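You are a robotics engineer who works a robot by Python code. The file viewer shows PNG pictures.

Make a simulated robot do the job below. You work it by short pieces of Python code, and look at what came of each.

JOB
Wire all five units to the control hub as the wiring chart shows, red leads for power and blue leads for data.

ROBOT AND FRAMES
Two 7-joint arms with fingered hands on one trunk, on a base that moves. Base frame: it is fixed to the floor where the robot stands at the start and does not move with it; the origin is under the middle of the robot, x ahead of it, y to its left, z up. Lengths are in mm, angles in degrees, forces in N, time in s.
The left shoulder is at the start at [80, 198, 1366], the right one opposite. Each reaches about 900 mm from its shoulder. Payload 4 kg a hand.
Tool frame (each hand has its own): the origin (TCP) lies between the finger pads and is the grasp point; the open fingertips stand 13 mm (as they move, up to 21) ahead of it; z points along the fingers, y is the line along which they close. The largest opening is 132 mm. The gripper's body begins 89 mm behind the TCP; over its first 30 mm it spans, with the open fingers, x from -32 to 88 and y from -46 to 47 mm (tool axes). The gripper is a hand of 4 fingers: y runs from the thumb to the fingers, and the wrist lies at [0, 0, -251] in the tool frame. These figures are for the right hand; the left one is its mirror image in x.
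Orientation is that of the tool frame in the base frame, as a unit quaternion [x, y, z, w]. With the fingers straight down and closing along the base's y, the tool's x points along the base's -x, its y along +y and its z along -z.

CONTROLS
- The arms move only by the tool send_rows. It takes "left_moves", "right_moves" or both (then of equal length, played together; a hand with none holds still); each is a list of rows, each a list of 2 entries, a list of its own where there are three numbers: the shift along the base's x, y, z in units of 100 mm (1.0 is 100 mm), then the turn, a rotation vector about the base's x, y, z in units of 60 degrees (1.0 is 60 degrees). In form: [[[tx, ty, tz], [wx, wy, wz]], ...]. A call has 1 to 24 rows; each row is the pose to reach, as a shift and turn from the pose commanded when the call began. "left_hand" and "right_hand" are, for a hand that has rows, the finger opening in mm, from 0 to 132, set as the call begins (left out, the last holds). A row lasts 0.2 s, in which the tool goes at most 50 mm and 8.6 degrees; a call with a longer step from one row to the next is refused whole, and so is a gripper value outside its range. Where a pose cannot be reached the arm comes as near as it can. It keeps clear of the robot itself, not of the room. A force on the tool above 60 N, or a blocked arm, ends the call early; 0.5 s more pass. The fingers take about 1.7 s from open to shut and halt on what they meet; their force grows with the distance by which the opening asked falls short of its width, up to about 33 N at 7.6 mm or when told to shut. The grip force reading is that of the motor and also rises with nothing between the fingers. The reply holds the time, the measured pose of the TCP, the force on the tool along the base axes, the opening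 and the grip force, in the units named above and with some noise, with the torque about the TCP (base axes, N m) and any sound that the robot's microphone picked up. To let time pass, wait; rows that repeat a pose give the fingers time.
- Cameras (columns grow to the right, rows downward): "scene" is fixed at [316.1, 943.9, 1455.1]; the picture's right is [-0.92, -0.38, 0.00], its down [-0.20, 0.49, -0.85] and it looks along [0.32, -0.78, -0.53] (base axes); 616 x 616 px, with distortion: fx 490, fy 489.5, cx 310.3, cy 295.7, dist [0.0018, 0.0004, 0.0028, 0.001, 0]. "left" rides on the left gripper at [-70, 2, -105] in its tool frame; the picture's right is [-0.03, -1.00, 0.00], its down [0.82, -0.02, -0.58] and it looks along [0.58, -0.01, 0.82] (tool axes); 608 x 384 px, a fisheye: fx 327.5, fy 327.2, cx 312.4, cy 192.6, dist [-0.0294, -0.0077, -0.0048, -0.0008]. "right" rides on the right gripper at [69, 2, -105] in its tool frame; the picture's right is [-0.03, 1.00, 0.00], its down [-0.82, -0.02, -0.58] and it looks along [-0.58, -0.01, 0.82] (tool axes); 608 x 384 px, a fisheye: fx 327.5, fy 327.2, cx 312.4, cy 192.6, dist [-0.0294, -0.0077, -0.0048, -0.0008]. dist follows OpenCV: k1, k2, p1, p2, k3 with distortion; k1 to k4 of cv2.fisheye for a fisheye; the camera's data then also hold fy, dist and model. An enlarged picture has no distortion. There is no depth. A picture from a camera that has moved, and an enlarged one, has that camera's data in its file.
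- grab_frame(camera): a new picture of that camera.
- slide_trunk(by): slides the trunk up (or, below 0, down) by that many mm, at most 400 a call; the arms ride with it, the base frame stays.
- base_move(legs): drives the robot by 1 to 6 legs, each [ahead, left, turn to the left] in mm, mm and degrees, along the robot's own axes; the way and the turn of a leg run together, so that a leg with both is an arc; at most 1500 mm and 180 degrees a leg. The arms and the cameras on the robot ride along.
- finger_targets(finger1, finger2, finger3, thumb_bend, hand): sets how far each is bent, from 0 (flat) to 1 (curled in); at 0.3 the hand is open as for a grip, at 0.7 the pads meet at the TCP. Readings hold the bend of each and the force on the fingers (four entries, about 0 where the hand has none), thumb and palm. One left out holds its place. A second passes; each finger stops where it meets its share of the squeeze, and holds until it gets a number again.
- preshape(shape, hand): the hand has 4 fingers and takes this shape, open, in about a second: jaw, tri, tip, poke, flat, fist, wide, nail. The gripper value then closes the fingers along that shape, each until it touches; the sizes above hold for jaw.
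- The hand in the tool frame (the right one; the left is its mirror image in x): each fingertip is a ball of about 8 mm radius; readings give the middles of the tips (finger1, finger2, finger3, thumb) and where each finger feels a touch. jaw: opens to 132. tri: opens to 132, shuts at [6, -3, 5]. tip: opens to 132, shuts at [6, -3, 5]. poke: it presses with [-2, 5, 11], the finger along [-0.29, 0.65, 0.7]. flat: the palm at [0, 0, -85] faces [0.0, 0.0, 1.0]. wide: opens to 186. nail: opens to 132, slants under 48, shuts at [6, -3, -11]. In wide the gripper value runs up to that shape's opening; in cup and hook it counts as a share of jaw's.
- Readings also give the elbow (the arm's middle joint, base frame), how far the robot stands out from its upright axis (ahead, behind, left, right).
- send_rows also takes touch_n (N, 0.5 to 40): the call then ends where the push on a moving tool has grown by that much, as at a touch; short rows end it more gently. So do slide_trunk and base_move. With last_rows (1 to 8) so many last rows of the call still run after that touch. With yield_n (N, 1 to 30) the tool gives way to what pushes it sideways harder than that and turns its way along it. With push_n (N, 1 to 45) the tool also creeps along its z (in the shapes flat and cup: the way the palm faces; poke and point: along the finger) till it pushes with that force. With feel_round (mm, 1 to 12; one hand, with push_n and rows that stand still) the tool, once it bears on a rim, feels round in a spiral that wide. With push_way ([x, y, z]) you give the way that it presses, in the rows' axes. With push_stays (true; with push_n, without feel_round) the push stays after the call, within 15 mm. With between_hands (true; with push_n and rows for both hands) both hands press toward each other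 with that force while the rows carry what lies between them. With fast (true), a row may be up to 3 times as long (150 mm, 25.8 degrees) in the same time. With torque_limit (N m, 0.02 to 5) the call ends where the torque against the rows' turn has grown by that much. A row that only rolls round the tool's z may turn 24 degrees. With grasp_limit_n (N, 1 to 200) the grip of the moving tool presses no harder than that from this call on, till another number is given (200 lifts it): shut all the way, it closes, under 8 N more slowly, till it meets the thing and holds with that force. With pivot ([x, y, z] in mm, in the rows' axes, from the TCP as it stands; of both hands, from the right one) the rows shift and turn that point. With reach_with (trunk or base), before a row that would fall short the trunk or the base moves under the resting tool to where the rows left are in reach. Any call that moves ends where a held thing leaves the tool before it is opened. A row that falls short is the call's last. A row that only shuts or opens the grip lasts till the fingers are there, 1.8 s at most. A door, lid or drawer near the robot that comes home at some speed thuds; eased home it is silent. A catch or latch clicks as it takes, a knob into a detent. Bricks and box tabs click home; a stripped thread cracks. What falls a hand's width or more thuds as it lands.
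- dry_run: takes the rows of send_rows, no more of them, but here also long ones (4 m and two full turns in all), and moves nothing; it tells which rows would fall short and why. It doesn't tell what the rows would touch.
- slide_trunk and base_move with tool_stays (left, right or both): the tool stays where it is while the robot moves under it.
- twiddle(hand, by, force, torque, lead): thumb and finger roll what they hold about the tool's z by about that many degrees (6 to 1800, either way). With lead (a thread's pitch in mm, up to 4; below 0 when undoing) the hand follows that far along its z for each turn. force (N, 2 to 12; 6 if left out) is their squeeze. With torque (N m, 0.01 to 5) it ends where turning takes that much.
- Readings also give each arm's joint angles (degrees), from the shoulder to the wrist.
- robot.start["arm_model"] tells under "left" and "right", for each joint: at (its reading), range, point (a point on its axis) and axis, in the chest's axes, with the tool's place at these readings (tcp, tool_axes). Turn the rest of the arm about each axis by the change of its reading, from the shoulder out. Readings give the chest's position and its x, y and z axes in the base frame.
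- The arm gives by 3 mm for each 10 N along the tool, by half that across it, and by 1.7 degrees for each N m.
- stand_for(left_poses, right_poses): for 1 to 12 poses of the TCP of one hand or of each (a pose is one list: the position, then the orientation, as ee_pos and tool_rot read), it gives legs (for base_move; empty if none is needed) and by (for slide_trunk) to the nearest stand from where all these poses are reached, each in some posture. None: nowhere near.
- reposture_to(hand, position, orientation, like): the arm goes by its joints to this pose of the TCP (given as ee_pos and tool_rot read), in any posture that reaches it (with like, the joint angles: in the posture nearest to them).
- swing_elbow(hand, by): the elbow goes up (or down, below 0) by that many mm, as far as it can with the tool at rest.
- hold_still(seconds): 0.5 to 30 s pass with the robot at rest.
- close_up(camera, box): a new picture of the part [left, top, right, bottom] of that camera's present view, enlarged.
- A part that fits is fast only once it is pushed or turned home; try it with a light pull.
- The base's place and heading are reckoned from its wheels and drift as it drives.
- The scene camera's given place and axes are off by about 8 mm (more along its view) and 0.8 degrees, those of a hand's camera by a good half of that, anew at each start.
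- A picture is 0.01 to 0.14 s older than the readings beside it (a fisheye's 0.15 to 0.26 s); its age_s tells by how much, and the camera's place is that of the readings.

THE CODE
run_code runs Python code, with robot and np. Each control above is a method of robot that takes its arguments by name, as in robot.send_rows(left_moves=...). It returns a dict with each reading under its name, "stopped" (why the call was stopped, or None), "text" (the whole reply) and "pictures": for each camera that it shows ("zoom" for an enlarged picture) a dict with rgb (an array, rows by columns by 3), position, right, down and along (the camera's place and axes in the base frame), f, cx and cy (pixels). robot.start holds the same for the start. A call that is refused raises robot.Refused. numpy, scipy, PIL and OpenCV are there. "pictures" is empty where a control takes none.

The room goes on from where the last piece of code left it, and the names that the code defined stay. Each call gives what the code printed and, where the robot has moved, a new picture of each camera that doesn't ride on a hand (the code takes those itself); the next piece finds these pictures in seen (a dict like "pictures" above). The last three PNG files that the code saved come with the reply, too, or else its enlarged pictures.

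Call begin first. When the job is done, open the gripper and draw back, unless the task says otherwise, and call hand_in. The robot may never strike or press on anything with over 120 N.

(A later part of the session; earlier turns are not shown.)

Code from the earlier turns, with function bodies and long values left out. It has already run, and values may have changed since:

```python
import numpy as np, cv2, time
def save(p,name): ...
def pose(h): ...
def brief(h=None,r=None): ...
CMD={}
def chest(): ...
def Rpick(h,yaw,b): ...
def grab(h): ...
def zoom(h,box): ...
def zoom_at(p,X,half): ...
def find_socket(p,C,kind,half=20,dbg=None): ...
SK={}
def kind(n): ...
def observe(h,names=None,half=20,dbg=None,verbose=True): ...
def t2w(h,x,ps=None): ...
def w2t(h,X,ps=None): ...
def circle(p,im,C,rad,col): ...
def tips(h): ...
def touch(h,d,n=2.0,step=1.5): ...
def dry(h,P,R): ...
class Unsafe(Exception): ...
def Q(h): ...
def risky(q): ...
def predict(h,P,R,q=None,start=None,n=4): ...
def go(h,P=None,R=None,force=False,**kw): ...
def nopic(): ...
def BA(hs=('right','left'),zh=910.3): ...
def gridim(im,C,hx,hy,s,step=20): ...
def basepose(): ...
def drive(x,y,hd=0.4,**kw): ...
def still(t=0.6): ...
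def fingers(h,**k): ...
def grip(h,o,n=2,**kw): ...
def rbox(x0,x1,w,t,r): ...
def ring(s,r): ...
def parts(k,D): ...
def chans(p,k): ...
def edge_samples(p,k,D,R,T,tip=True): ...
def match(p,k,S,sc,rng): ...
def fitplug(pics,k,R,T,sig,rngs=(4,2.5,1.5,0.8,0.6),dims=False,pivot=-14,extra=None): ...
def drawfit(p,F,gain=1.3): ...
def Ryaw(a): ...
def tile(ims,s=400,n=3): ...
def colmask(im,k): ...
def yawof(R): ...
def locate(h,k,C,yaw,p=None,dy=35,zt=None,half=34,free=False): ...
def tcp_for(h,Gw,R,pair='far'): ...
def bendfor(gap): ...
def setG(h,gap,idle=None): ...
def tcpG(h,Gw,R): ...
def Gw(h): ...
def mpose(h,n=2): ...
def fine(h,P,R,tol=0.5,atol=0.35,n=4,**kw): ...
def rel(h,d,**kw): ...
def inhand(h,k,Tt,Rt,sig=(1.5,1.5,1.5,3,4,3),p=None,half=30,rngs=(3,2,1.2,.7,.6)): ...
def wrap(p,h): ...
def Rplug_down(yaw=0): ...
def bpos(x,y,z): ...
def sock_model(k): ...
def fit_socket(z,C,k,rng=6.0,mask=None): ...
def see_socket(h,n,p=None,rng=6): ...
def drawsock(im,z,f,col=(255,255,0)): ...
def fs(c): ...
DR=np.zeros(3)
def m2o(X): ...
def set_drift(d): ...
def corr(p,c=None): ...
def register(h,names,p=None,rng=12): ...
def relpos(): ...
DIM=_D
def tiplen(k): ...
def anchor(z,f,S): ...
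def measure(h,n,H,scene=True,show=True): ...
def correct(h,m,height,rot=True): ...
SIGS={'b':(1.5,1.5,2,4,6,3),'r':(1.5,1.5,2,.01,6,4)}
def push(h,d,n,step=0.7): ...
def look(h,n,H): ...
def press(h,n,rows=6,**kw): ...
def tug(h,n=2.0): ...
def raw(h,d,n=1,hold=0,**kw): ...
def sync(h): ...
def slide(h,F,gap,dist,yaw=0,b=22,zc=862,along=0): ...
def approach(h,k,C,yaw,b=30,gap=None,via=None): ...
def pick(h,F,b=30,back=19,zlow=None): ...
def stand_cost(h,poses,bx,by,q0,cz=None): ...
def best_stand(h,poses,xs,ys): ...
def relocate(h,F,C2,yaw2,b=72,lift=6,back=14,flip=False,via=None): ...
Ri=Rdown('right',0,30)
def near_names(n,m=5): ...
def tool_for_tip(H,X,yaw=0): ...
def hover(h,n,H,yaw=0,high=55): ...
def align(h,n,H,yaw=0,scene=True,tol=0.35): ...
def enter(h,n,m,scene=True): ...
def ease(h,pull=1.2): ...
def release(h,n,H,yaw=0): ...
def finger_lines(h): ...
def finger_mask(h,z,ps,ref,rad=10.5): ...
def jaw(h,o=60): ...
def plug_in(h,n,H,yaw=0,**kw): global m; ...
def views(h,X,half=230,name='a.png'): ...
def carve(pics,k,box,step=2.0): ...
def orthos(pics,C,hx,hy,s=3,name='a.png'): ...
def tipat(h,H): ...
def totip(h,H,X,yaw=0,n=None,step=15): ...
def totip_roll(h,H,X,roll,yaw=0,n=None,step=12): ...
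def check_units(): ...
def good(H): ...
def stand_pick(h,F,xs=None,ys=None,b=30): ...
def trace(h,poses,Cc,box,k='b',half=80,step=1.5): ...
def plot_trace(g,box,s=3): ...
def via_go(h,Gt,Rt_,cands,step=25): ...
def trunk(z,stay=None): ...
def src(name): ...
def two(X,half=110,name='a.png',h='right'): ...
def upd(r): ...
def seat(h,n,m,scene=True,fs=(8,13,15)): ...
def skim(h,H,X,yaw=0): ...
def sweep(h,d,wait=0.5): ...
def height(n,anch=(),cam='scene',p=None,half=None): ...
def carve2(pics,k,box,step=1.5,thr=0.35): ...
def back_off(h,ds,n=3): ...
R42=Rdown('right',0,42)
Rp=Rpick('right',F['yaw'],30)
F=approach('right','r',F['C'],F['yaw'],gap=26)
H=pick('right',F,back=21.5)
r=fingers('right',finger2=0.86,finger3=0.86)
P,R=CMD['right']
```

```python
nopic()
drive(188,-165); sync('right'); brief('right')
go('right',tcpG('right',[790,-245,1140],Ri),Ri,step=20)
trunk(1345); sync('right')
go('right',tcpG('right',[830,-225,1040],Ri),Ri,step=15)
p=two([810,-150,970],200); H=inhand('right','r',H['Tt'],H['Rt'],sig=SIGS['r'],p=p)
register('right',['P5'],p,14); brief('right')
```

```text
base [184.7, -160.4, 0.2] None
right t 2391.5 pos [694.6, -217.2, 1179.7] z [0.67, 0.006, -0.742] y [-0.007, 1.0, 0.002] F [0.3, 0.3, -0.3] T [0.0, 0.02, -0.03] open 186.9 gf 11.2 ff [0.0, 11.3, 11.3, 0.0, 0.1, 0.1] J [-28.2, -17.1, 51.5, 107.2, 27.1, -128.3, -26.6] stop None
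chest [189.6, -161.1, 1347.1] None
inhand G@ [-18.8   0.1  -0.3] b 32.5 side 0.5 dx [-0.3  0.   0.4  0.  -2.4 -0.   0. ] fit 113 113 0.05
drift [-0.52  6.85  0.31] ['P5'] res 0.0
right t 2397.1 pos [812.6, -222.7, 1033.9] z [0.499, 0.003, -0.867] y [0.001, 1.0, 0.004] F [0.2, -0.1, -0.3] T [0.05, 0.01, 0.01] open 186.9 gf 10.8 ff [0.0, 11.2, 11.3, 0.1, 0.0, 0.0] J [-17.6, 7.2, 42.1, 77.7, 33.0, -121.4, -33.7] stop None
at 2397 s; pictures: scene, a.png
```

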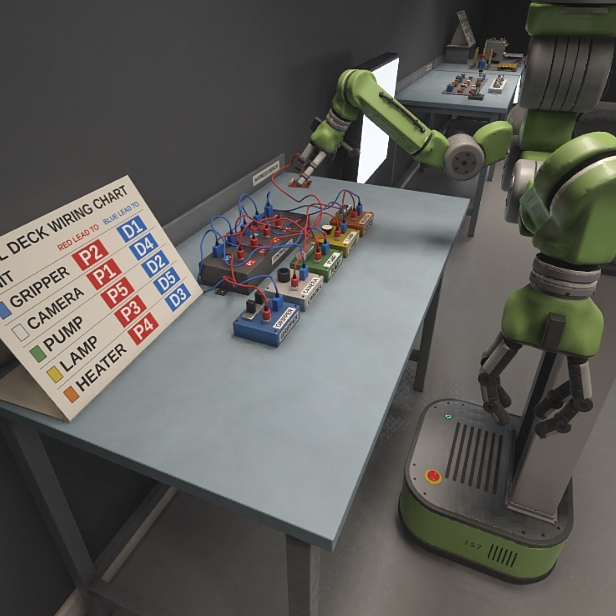

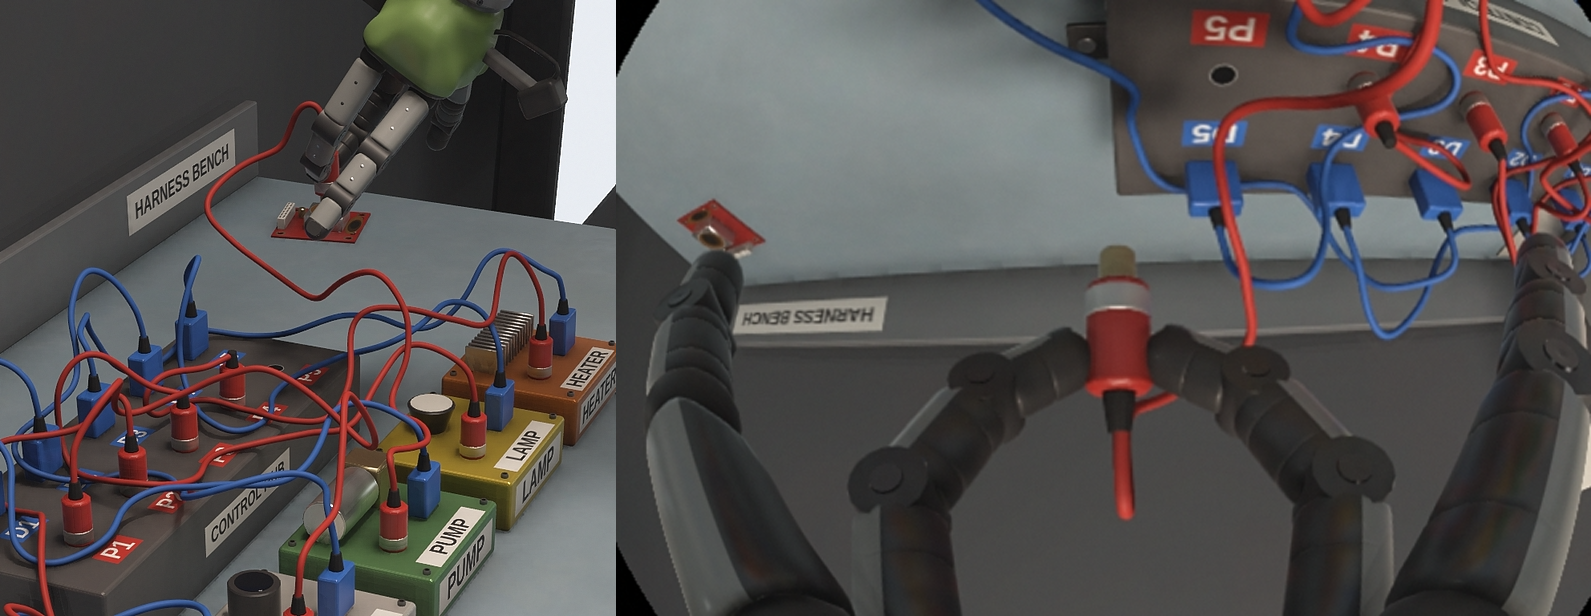

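```python
nopic()
totip('right',H,SK['P5']+[0,-28,70],0)
totip('right',H,SK['P5']+[0,-22,22],0,n=3)
totip('right',H,SK['P5']+[0,0,16],0,n=3)
p=two(SK['P5']+[-20,0,30],120); H=inhand('right','r',H['Tt'],H['Rt'],sig=SIGS['r'],p=p); register('right',['P5'],p,8); brief('right')
```

```text
at [ 847.7 -198.9  931. ] stopped False [-0.1, -0.1, -0.2]
at [ 847.2 -178.2  925.7] stopped False [-0.4, 0.4, -0.2]
inhand G@ [-18.9   0.   -0.1] b 32.2 side 0.6 dx [ 0.1  0.1 -0.2  0.   0.3 -0.1  0. ] fit 114 114 0.04
no socket seen
right t 2404.3 pos [829.5, -177.9, 949.9] z [0.538, -0.004, -0.843] y [0.001, 1.0, -0.004] F [0.1, -0.1, -0.3] T [0.05, -0.01, 0.01] open 186.9 gf 11.2 ff [0.0, 11.3, 11.4, 0.0, 0.0, 0.0] J [-22.9, 10.1, 30.5, 72.2, 18.0, -99.3, -38.1] stop None
at 2404 s; pictures: scene, a.png
```

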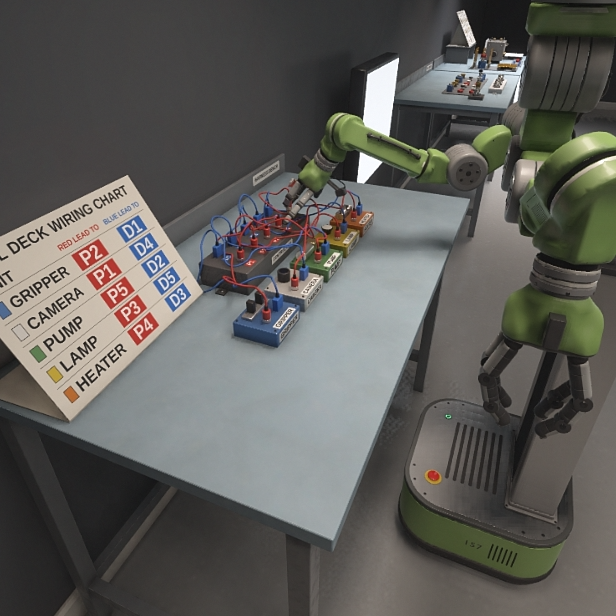

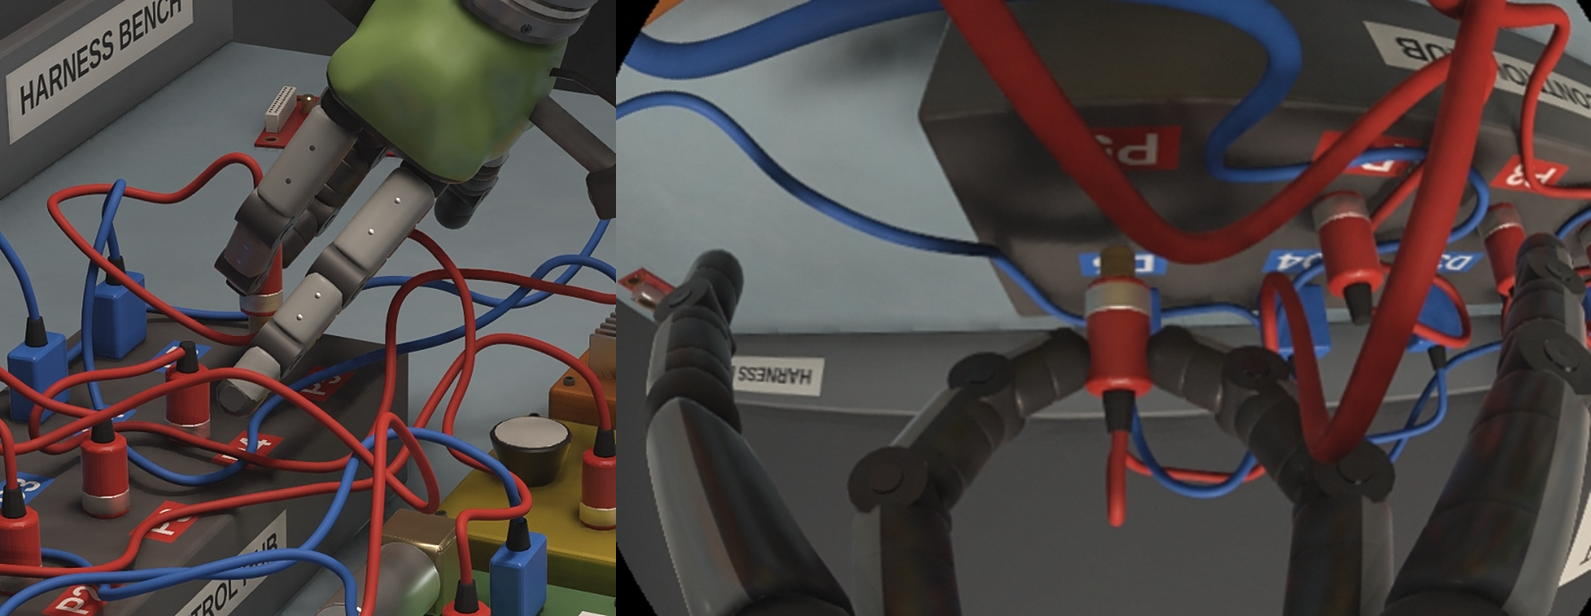

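```python
nopic()
totip('right',H,SK['P5']+[0,0,6],0,n=3)
m=measure('right','P5',H,True)
p=two(SK['P5']+[0,0,15],60,'b.png'); brief('right')
```

```text
at [ 847.2 -178.6  915.5] stopped False [-0.5, 0.2, 0.6]
tip [-0.7, -1.6, 5.4] tilt [0.3, -0.3, 0.0] sock 29 edges [43, 60] slide -2.3
right t 2406.5 pos [829.3, -178.3, 940.1] z [0.538, -0.004, -0.843] y [0.001, 1.0, -0.004] F [-0.5, 0.3, -1.1] T [-0.02, -0.04, 0.0] open 186.9 gf 11.8 ff [0.1, 11.3, 11.2, 0.1, 0.0, 0.0] J [-22.9, 9.8, 29.7, 71.9, 17.2, -97.6, -38.5] stop None
at 2407 s; pictures: scene, a.png, b.png
```

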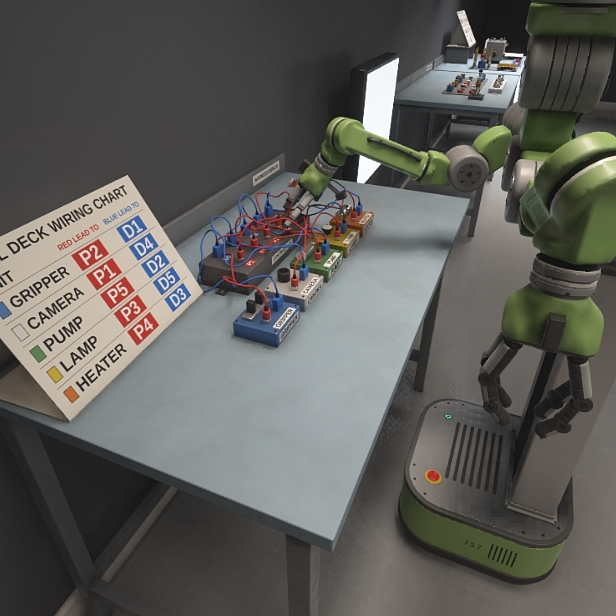

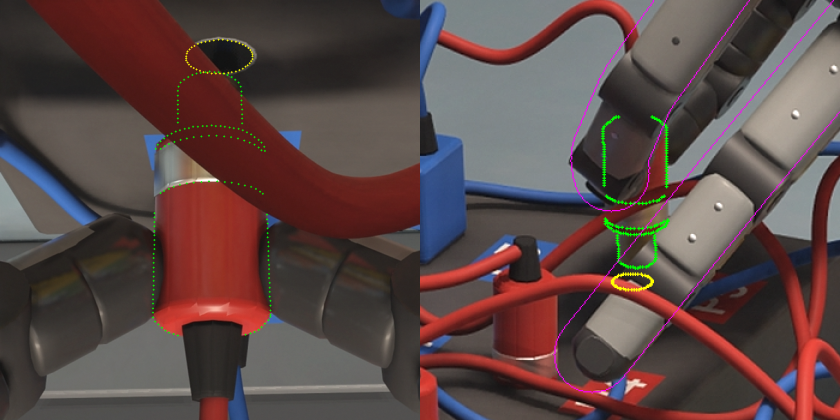

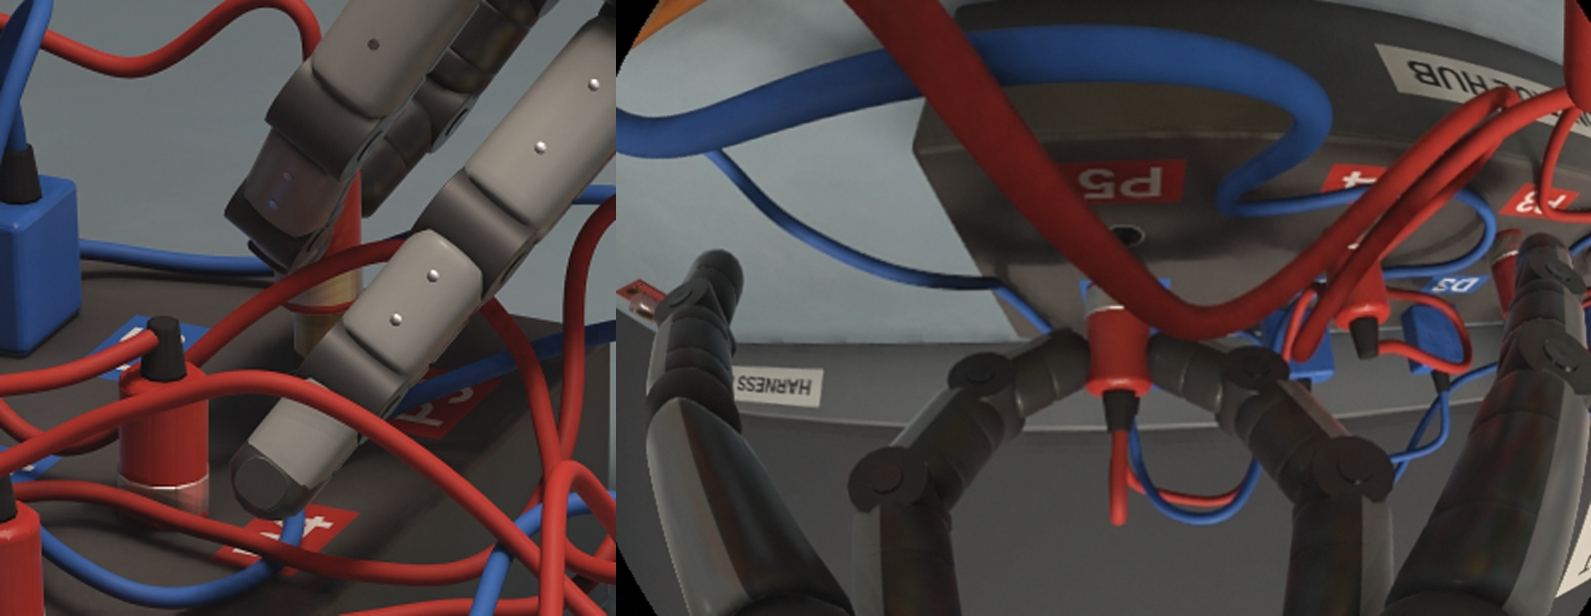

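```python
nopic()
H5=H
for i in range(4):
    sync('right'); m['H']=H5; correct('right',m,7.0,rot=False); rel('right',(0,0,-2.5)); m=measure('right','P5',H5,True)
    if m is None or np.abs(m['tip'][:2]).max()<0.45: break
z0=pose('right')[0][2]; print('z0',z0)
if m is not None:
    r=touch('right',(0,0,-m['tip'][2]-5.5),n=2.5,step=0.6); print('down',bool(r['stopped']),r['right_wrist_force'])
    r=press('right',3,4); still(0.5); print('went down',z0-pose('right')[0][2],'from',m['tip'][2])
    m2=measure('right','P5',H5,True)
```

```text
tip [0.5, 0.1, 3.8] tilt [0.2, -0.4, 0.0] sock 39 edges [56, 61] slide -1.3
tip [-0.9, -0.7, 5.2] tilt [0.2, -0.1, 0.0] sock 30 edges [43, 63] slide 0.9
tip [0.2, 1.0, 3.7] tilt [0.1, -0.4, 0.0] sock 37 edges [67, 63] slide 0.0
tip [0.2, -0.2, 5.2] tilt [0.2, -0.2, 0.0] sock 34 edges [42, 62] slide -0.2
z0 938.9
down True [0.3, -0.3, -0.1]
press 3 None [ 0.2  0.5 -0.5] [0.4, -1.0, 2.6] [0.0, 11.3, 12.2, 0.0] []
went down 8.600000000000023 from 5.19519541780744
tip [0.1, 0.2, -2.9] tilt [-0.4, -0.7, -0.0] sock 31 edges [94, 57] slide -2.0
at 2420 s; pictures: scene, a.png
```

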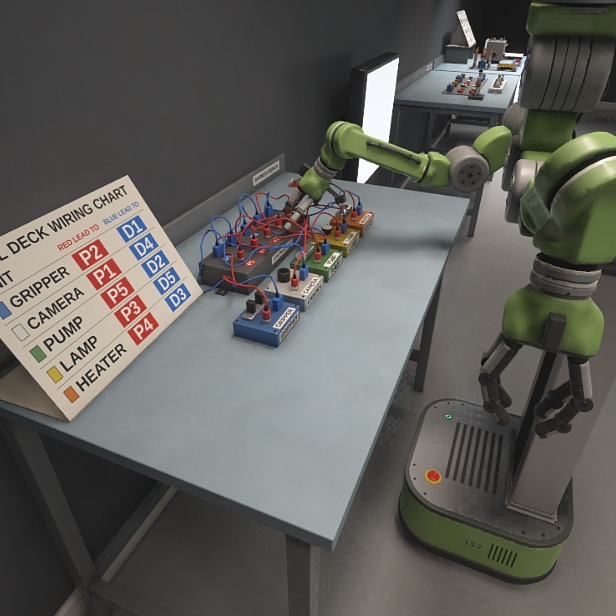

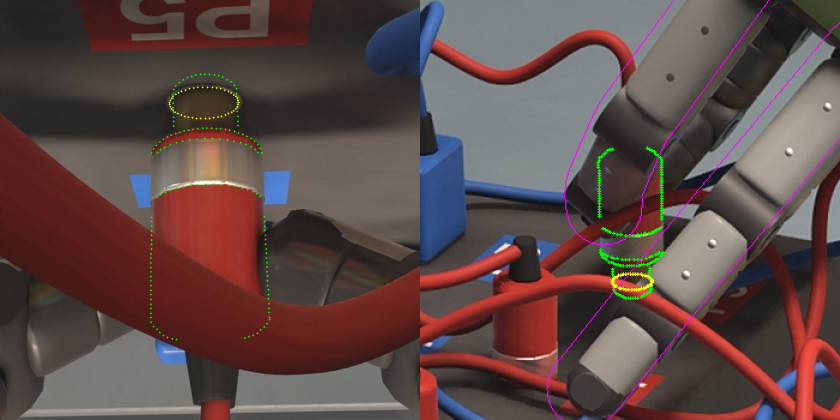

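```python
nopic()
H=seat('right','P5',m2)
```

```text
press 8 [-0.8, -0.4, 7.0] [0.0, 12.2, 13.1, 0.1] None
tip [-0.4, 0.1, -5.9] tilt [-0.4, -0.4, -0.0] sock 31 edges [89, 48] slide -1.0
HEARD 2424.8 heard: snap
press 13 [0.3, -1.1, 11.4] [0.0, 12.9, 14.1, 0.0] None
home [2.0, -0.4, 12.1] [0.0, 13.0, 13.8, 0.0] None
inhand G@ [-16.7  -0.3  -0.6] b 32.8 side -1.6 dx [-0.8 -0.1 -0.1 -0.  -0.2  1.3  0. ] fit 24 27 0.04
shoulder above top [ 2.  -0.5 -0.8]
at 2426 s; pictures: scene, a.png
```

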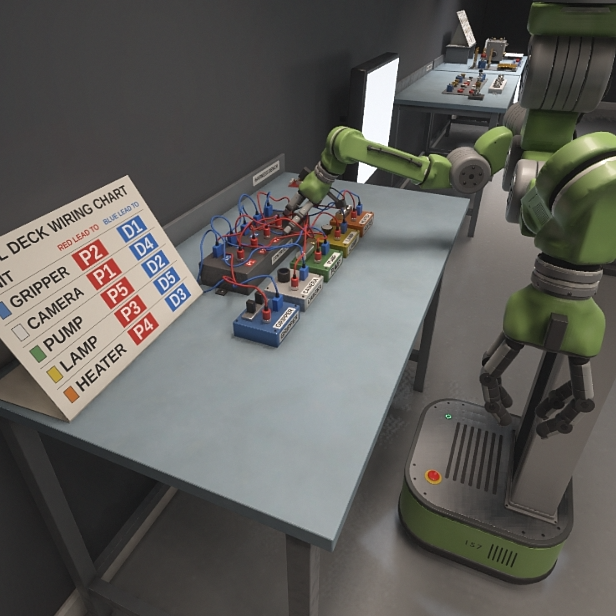

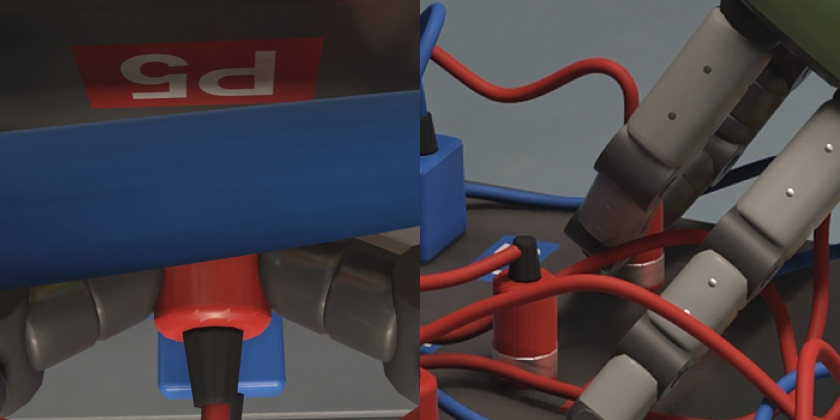

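```python
nopic()
o=ease('right')
assert o[-1][0]<-1
setG('right',30); sync('right')
back_off('right',[(-12,0,25),(-8,-10,40)])
p=two([790,-170,970],170,'a.png')
back_off('right',[(0,-15,65)])
p=two([790,-150,970],210,'b.png')
im=height('P5'); save(im,'c.png'); brief('right')
```

```text
ease [(11.42, 920.8), (7.66, 921.3), (2.53, 922.1), (0.75, 922.5), (0.21, 922.4), (-1.97, 922.8)]
P5 scene shoulder above top [-0.05 -0.03 -0.25] tilt [ 0.   1.2 -0.1] fit 86 114 anchors []
right t 2440.9 pos [811.8, -200.8, 1053.4] z [0.536, -0.006, -0.844] y [0.002, 1.0, -0.006] F [-1.0, -0.4, 0.1] T [0.02, 0.03, 0.02] open 186.9 gf 0.1 ff [0.0, 0.0, 0.0, 0.0, 0.0, 0.0] J [-21.1, 6.7, 45.3, 76.6, 29.8, -120.9, -31.9] stop None
at 2441 s; pictures: scene, a.png, b.png, c.png
```

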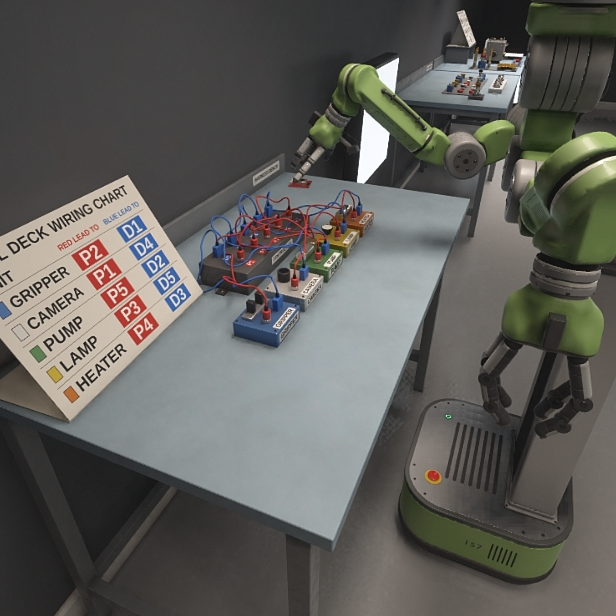

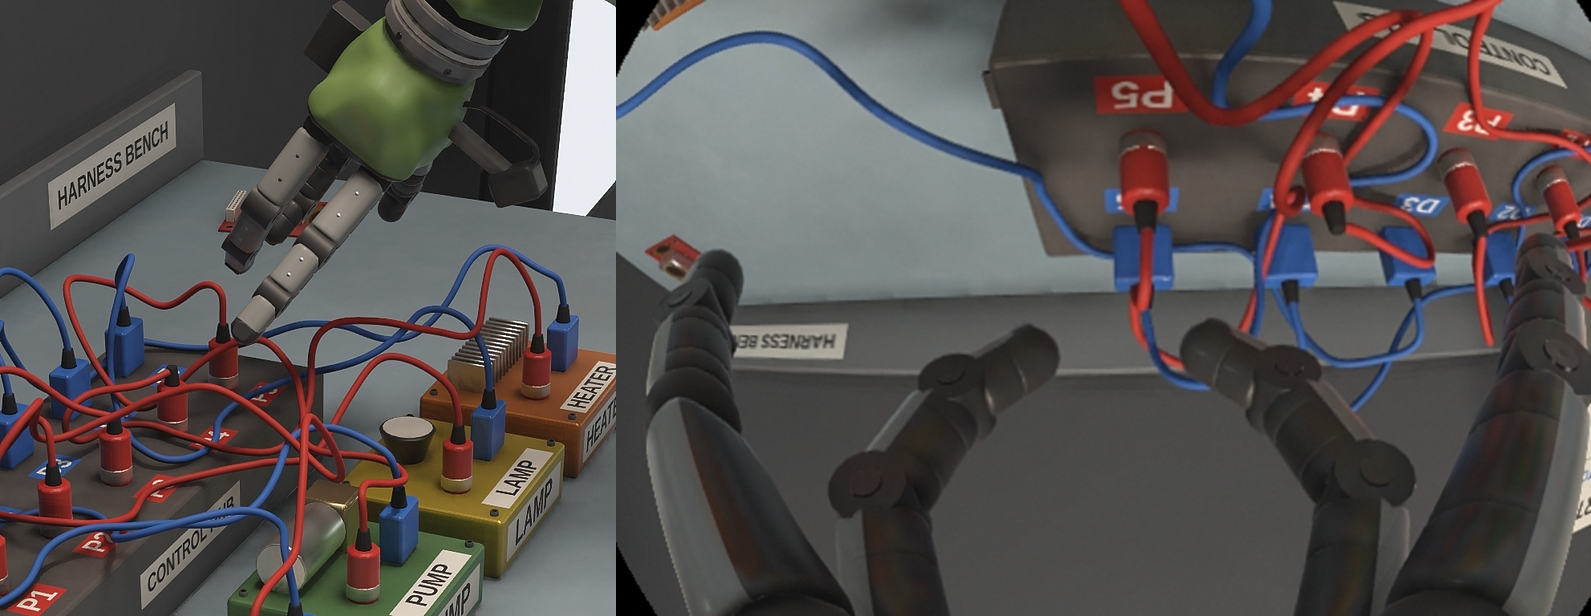

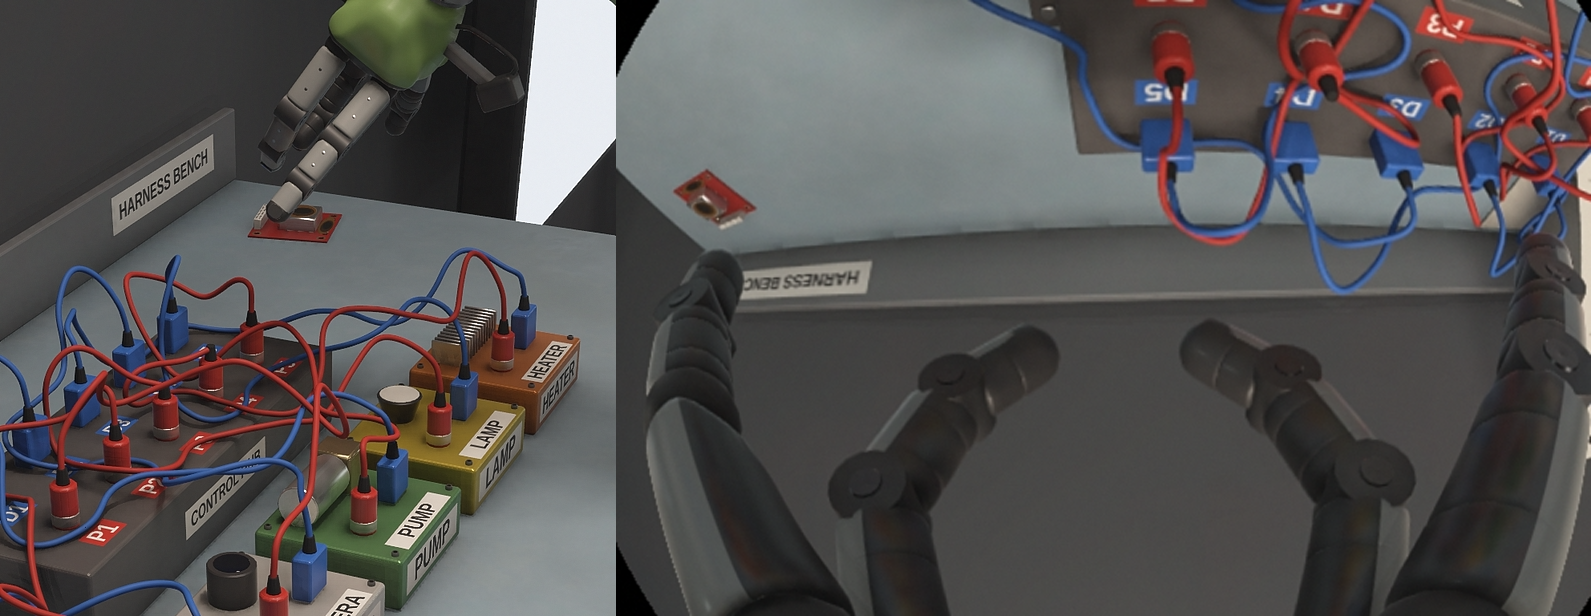

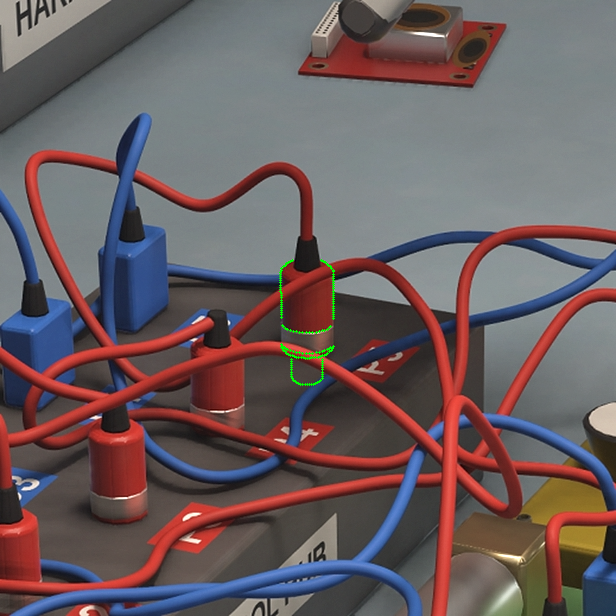

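```python
nopic()
sync('right'); go('right',tcpG('right',[730,-230,1080],Ri),Ri,step=25)
drive(20,-165); still(2.0)
s=grab('scene'); ims=[]
names=['gripP','gripD','camP','camD','pumpP','pumpD','lampP','lampD','heatP','heatD','P1','P2','P3','P4','P5','D1','D2','D3','D4','D5']
for n in names:
    try: im=height(n,(),p=s); ims.append(cv2.resize(im[200:420,210:400],(228,264)))
    except Exception as e: print(n,e); ims.append(np.zeros((264,228,3),np.uint8))
    cv2.putText(ims[-1],n,(4,18),cv2.FONT_HERSHEY_SIMPLEX,0.6,(255,255,0),2)
save(np.vstack([np.hstack(ims[i:i+5]) for i in range(0,20,5)]),'b.png')
try: print(check_units())
except Exception as e: print('check_units',e)
```

```text
base [20.3, -169.4, 0.2] None
gripP scene shoulder above top [-0.07 -0.04 -0.51] tilt [ 0.  -0.1 -0.5] fit 120 121 anchors []
gripD scene shoulder above top [-0.08 -0.07  0.78] tilt [-1.2  0.8 -1.8] fit 117 144 anchors []
camP scene shoulder above top [ 0.06  0.01 -0.19] tilt [ 0.  -0.4 -0.2] fit 99 116 anchors []
camD scene shoulder above top [-0.07 -0.05  0.41] tilt [-1.5  0.1 -1.1] fit 129 132 anchors []
pumpP scene shoulder above top [-0.02 -0.03 -0.5 ] tilt [-0.   0.   0.1] fit 119 126 anchors []
pumpD scene shoulder above top [0.11 0.02 0.98] tilt [-1.3 -0.8  0.7] fit 123 138 anchors []
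lampP scene shoulder above top [ 0.04 -0.   -0.26] tilt [-0.  -0.1  0.1] fit 96 122 anchors []
lampD scene shoulder above top [ 0.16  0.04 -0.12] tilt [-1.3  0.1 -0.6] fit 114 132 anchors []
heatP scene shoulder above top [0.07 0.01 0.08] tilt [ 0.  -0.7  0. ] fit 82 123 anchors []
heatD scene shoulder above top [-0.1  -0.04 -0.17] tilt [-1.6 -1.  -1.5] fit 95 110 anchors []
P1 scene shoulder above top [ 0.05  0.01 -0.32] tilt [ 0.  -0.1  0.3] fit 118 149 anchors []
P2 scene shoulder above top [ 0.   -0.02 -0.47] tilt [ 0.  -0.8 -0.3] fit 72 100 anchors []
P3 scene shoulder above top [-0.06 -0.04 -0.32] tilt [-0.  -0.2  0.1] fit 91 118 anchors []
P4 scene shoulder above top [-0.06 -0.04  0.07] tilt [ 0.   1.1 -0.8] fit 62 99 anchors []
P5 scene shoulder above top [-0.04 -0.03 -0.26] tilt [ 0.   1.2 -0.1] fit 89 115 anchors []
D1 scene shoulder above top [0.05 0.01 0.33] tilt [-1.2  0.1 -1.4] fit 112 138 anchors []
D2 scene shoulder above top [ 0.07  0.03 -0.2 ] tilt [-1.6  0.6  0.3] fit 114 127 anchors []
D3 scene shoulder above top [0.11 0.05 0.  ] tilt [ 0.4  1.2 -0.2] fit 83 103 anchors []
D4 scene shoulder above top [-0.08 -0.06 -0.36] tilt [-1.6 -0.2 -0.6] fit 122 134 anchors []
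D5 scene shoulder above top [0.02 0.   0.  ] tilt [-0.8 -0.2 -0.4] fit 119 144 anchors []
{}
None
at 2447 s; pictures: scene, b.png
```

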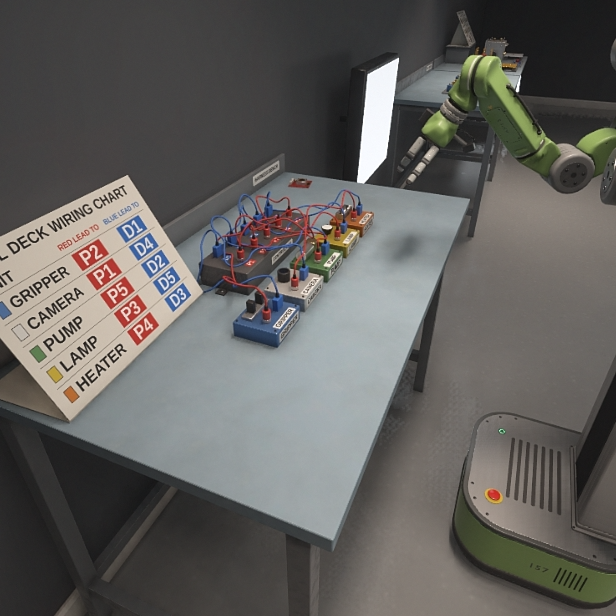

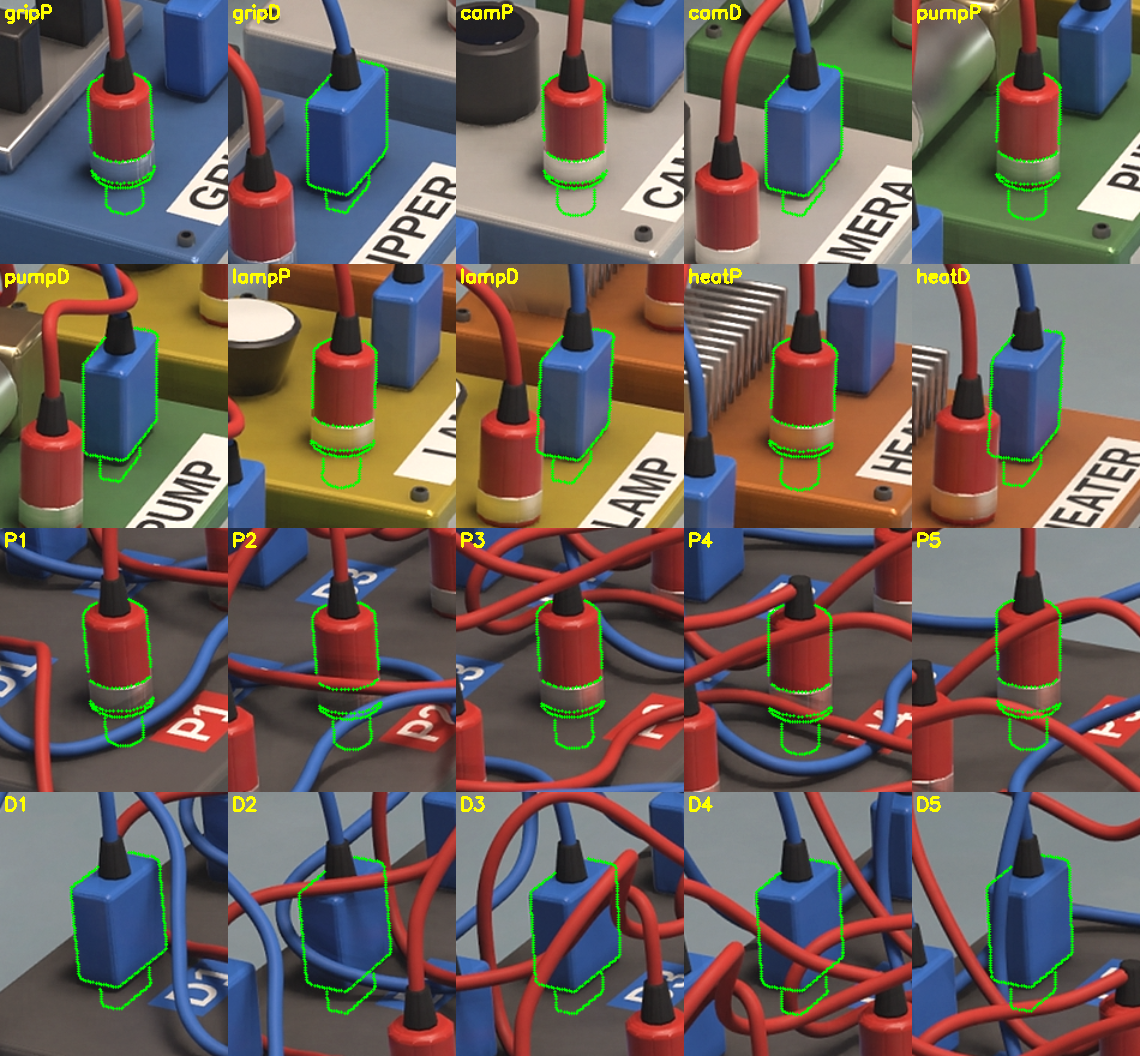

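```python
nopic()
print(DIM['b'], SIGS['b'])
def over_plug(n,h='right',dz=44):
    k='r' if kind(n)=='P' else 'b'
    sync(h); go(h,tcpG(h,SK[n]+[-60,0,110],Ri),Ri,step=20); setG(h,26); sync(h)
    go(h,tcpG(h,SK[n]+[-35,0,dz+8],Ri),Ri,step=12); still(0.5)
    p=grab(h); ps=p['tcp']
    Hs=inhand(h,k,w2t(h,SK[n]+[0,0,1],ps),ps[1].inv()*Rplug_down(DR[2]),sig=(4,4,4,2,2,2),p=p,rngs=(5,3,2,1.2,.7))
    e=Hs['T']-SK[n]-[0,0,1]; print('offset',e.round(1))
    r=touch(h,SK[n]+[e[0],e[1],dz]-Gw(h),n=3,step=4); print(r['stopped']); still(0.5)
    p=grab(h); ps=p['tcp']
    Hs=inhand(h,k,w2t(h,Hs['T'],ps),ps[1].inv()*Rplug_down(DR[2]),sig=(3,3,3,2,2,2),p=p)
    print('G from plug',(Gw(h)-Hs['T']).round(1))
    z2=zoom_at(grab('scene'),SK[n]+[0,0,30],75)
    save(np.hstack([cv2.resize(drawfit(Hs['p'],Hs),(616,616)),z2['rgb']]),'a.png'); return Hs
drive(70,-20)
Hs=over_plug('pumpD'); brief('right')
```

```text
[27.9  25.9  12.95  1.8   9.   16.    6.  ] (1.5, 1.5, 2, 4, 6, 3)
base [73.9, -15.9, 0.1] None
inhand G@ [-51.8   2.8  34.9] b 30.4 side -1.7 dx [-0.7  0.1 -1.9 -0.3 -0.1  1.6  0. ] fit 147 148 0.02
offset [ 1.9 -0.7  0.7]
None
inhand G@ [-42.3   1.1   1.8] b 33.0 side -3.2 dx [ 0.8 -1.1 -0.7 -0.1 -2.7  3.   0. ] fit 150 150 0.03
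G from plug [-0.6  2.6 42.1]
right t 2457.6 pos [678.9, -68.3, 924.0] z [0.502, 0.003, -0.865] y [-0.006, 1.0, 0.0] F [-0.1, -0.3, -0.4] T [0.0, 0.0, 0.03] open 186.9 gf 0.1 ff [0.1, 0.0, 0.0, 0.0, 0.0, 0.0] J [-19.7, 0.1, 35.6, 75.9, 21.0, -99.6, -41.0] stop None
at 2458 s; pictures: scene, a.png
```

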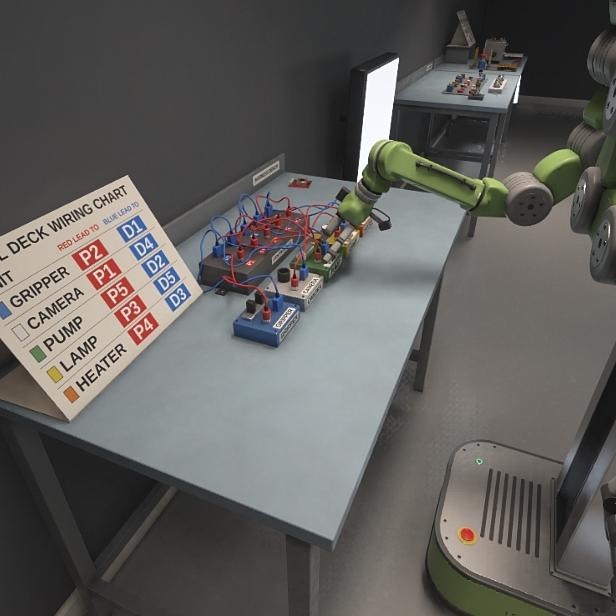

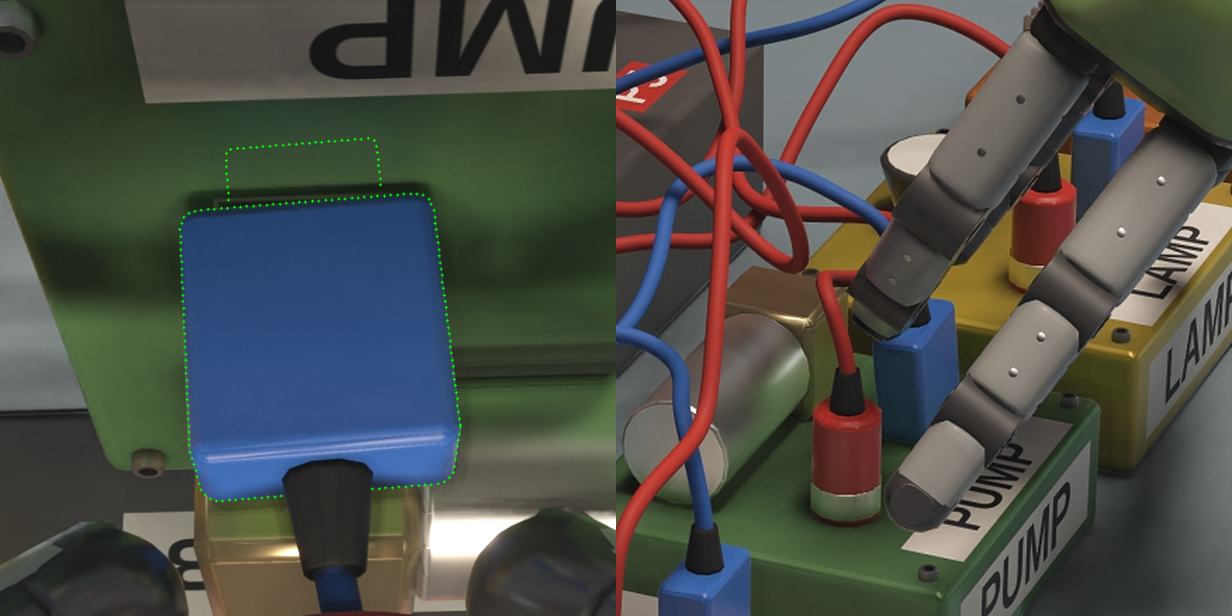

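```python
nopic()
def top_press(n,Hs,h='right',fs=(5,8,10)):
    top=Hs['T']+Hs['R'].apply([-28,0,0]); d=Gw(h)-top; sync(h)
    rel(h,(-d[0],-d[1]*0.8,10.5-d[2])); r=fingers(h,finger2=0.71,finger3=0.71); r=still(0.5); print(r[h+'_finger forces'][:4],r[h+'_fingertips'][1:3],r[h+'_mean force'])
    r=touch(h,(0,0,-6),n=2.0,step=0.6); z0=pose(h)[0][2]; print('touch',bool(r['stopped']),'G over top',(Gw(h)-top).round(1))
    for f in fs:
        r=press(h,f,6); r=still(0.5); dz=z0-pose(h)[0][2]; print('   sank',round(dz,1),r[h+'_mean force'],r[h+'_fingertips'][1:3])
        if dz>6: break
    p=grab(h); z1=zoom_at(p,SK[n]+[0,0,16],30); z2=zoom_at(grab('scene'),SK[n]+[0,0,30],75)
    save(np.hstack([cv2.resize(z1['rgb'],(616,616)),z2['rgb']]),'a.png')
top_press('pumpD',Hs); brief('right')
```

```text
[0.0, 4.1, 8.0, 0.1] [[-18.3, 10.8, 5.5], [-17.7, -12.1, 7.0]] [-1.13, -1.73, 2.55]
touch True G over top [-0.8 -1.4 10.7]
press 5 None [ 1.2 -0.4 -0.7] [-0.4, -2.4, 4.2] [0.0, 6.0, 8.2, 0.1] []
   sank 0.7 [-1.02, -1.88, 4.56] [[-18.3, 10.8, 5.5], [-17.7, -12.1, 7.0]]
press 8 None [ 0.3  0.3 -0.5] [-1.0, -2.0, 7.9] [0.1, 9.1, 8.8, 0.1] []
   sank 1.2 [-0.8, -2.08, 8.23] [[-18.7, 10.6, 5.7], [-17.4, -13.3, 7.4]]
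press 10 None [-1.2  0.9 -0.1] [-1.5, -1.4, 9.7] [0.0, 11.3, 8.8, 0.0] []
   sank 1.3 [-1.28, -0.98, 9.62] [[-18.4, 9.6, 4.9], [-17.4, -13.3, 7.4]]
right t 2467.3 pos [680.4, -70.1, 919.2] z [0.511, 0.006, -0.859] y [-0.004, 1.0, 0.005] F [-1.9, -1.2, 9.9] T [-0.05, -0.17, -0.02] open 186.9 gf 10.0 ff [0.1, 11.4, 8.6, 0.0, 0.0, 0.0] J [-19.4, 0.4, 34.8, 75.4, 20.0, -97.6, -41.8] stop None
at 2467 s; pictures: scene, a.png
```

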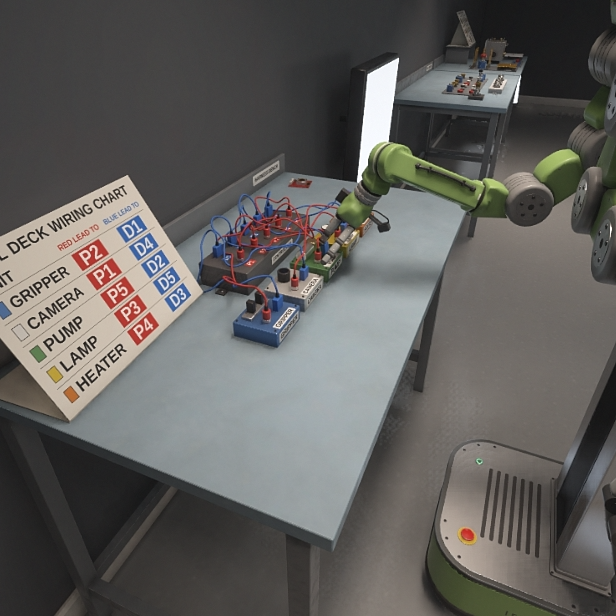

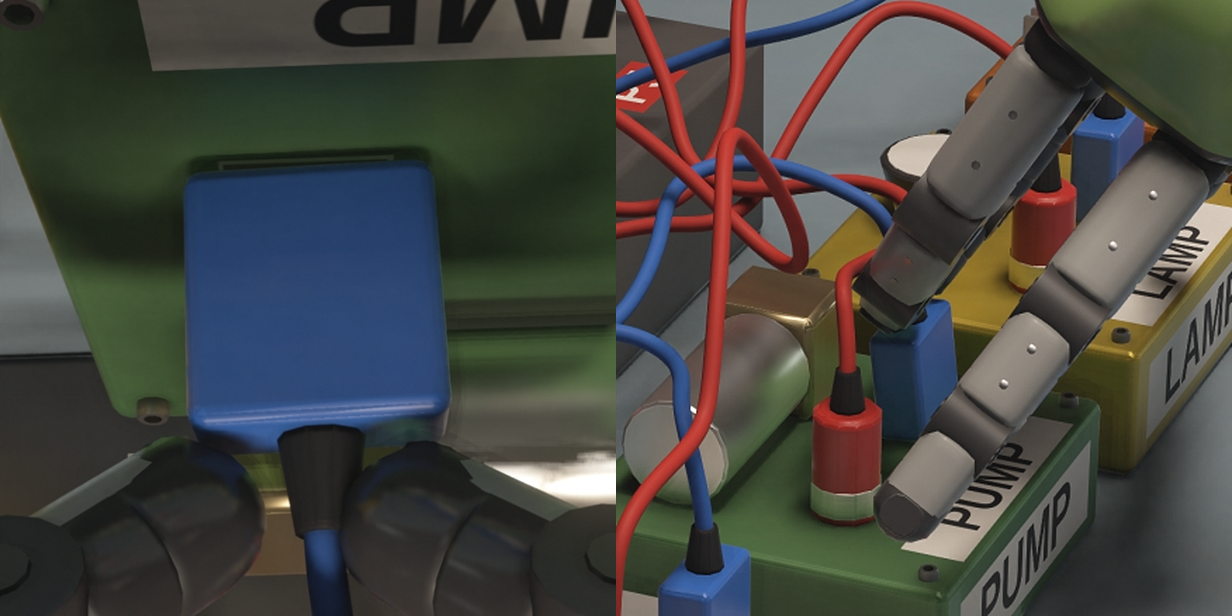

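```python
nopic()
def pfit(n,h='right'):
    p=grab(h); ps=p['tcp']; k='r' if kind(n)=='P' else 'b'
    Hs=inhand(h,k,w2t(h,SK[n]+[1,0,1],ps),ps[1].inv()*Rplug_down(DR[2]),sig=(3,3,3,2,3,3),p=p,quiet=True)
    w=(Hs['R']*Rplug_down(DR[2]).inv()).as_rotvec(degrees=True); print('T',(Hs['T']-SK[n]).round(1),'tilt',w.round(1)); return Hs,p
Hs,p=pfit('pumpD'); z0=pose('right')[0][2]
for dx,f in (((-2.0,-0.8,0),11),((-1.0,0,0),13)):
    r=upd(robot.send_rows(right_moves=[[(np.array(dx)/100).tolist(),[0,0,0]]]*8,push_n=f,push_way=[0,0,-1])); CMD.pop('right',None)
    r=still(0.5); print(r['stopped'],'sank',round(z0-pose('right')[0][2],1),r['right_mean force'],r['right_finger forces'][:4],r['right_fingertips'][1:3])
    Hs,p=pfit('pumpD')
    if z0-pose('right')[0][2]>4: break
z1=zoom_at(p,SK['pumpD']+[0,0,16],30); z2=zoom_at(grab('scene'),SK['pumpD']+[0,0,20],50)
save(np.hstack([cv2.resize(z1['rgb'],(616,616)),z2['rgb']]),'a.png')
```

```text
T [0.3 0.4 0.4] tilt [-1.1  6.3  0.9]
None sank 0.3 [0.0, -0.28, 10.86] [0.1, 13.3, 8.9, 0.0] [[-18.4, 9.6, 4.9], [-18.2, -13.3, 8.4]]
T [ 1.  -1.1 -0. ] tilt [-1.   3.4  0.7]
None sank 1.4 [-0.63, -0.23, 12.92] [0.1, 14.6, 9.7, 0.0] [[-18.4, 9.6, 4.9], [-18.2, -13.3, 8.4]]
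T [-0.1 -0.7  0.6] tilt [-0.3  3.   1.5]
at 2472 s; pictures: scene, a.png
```

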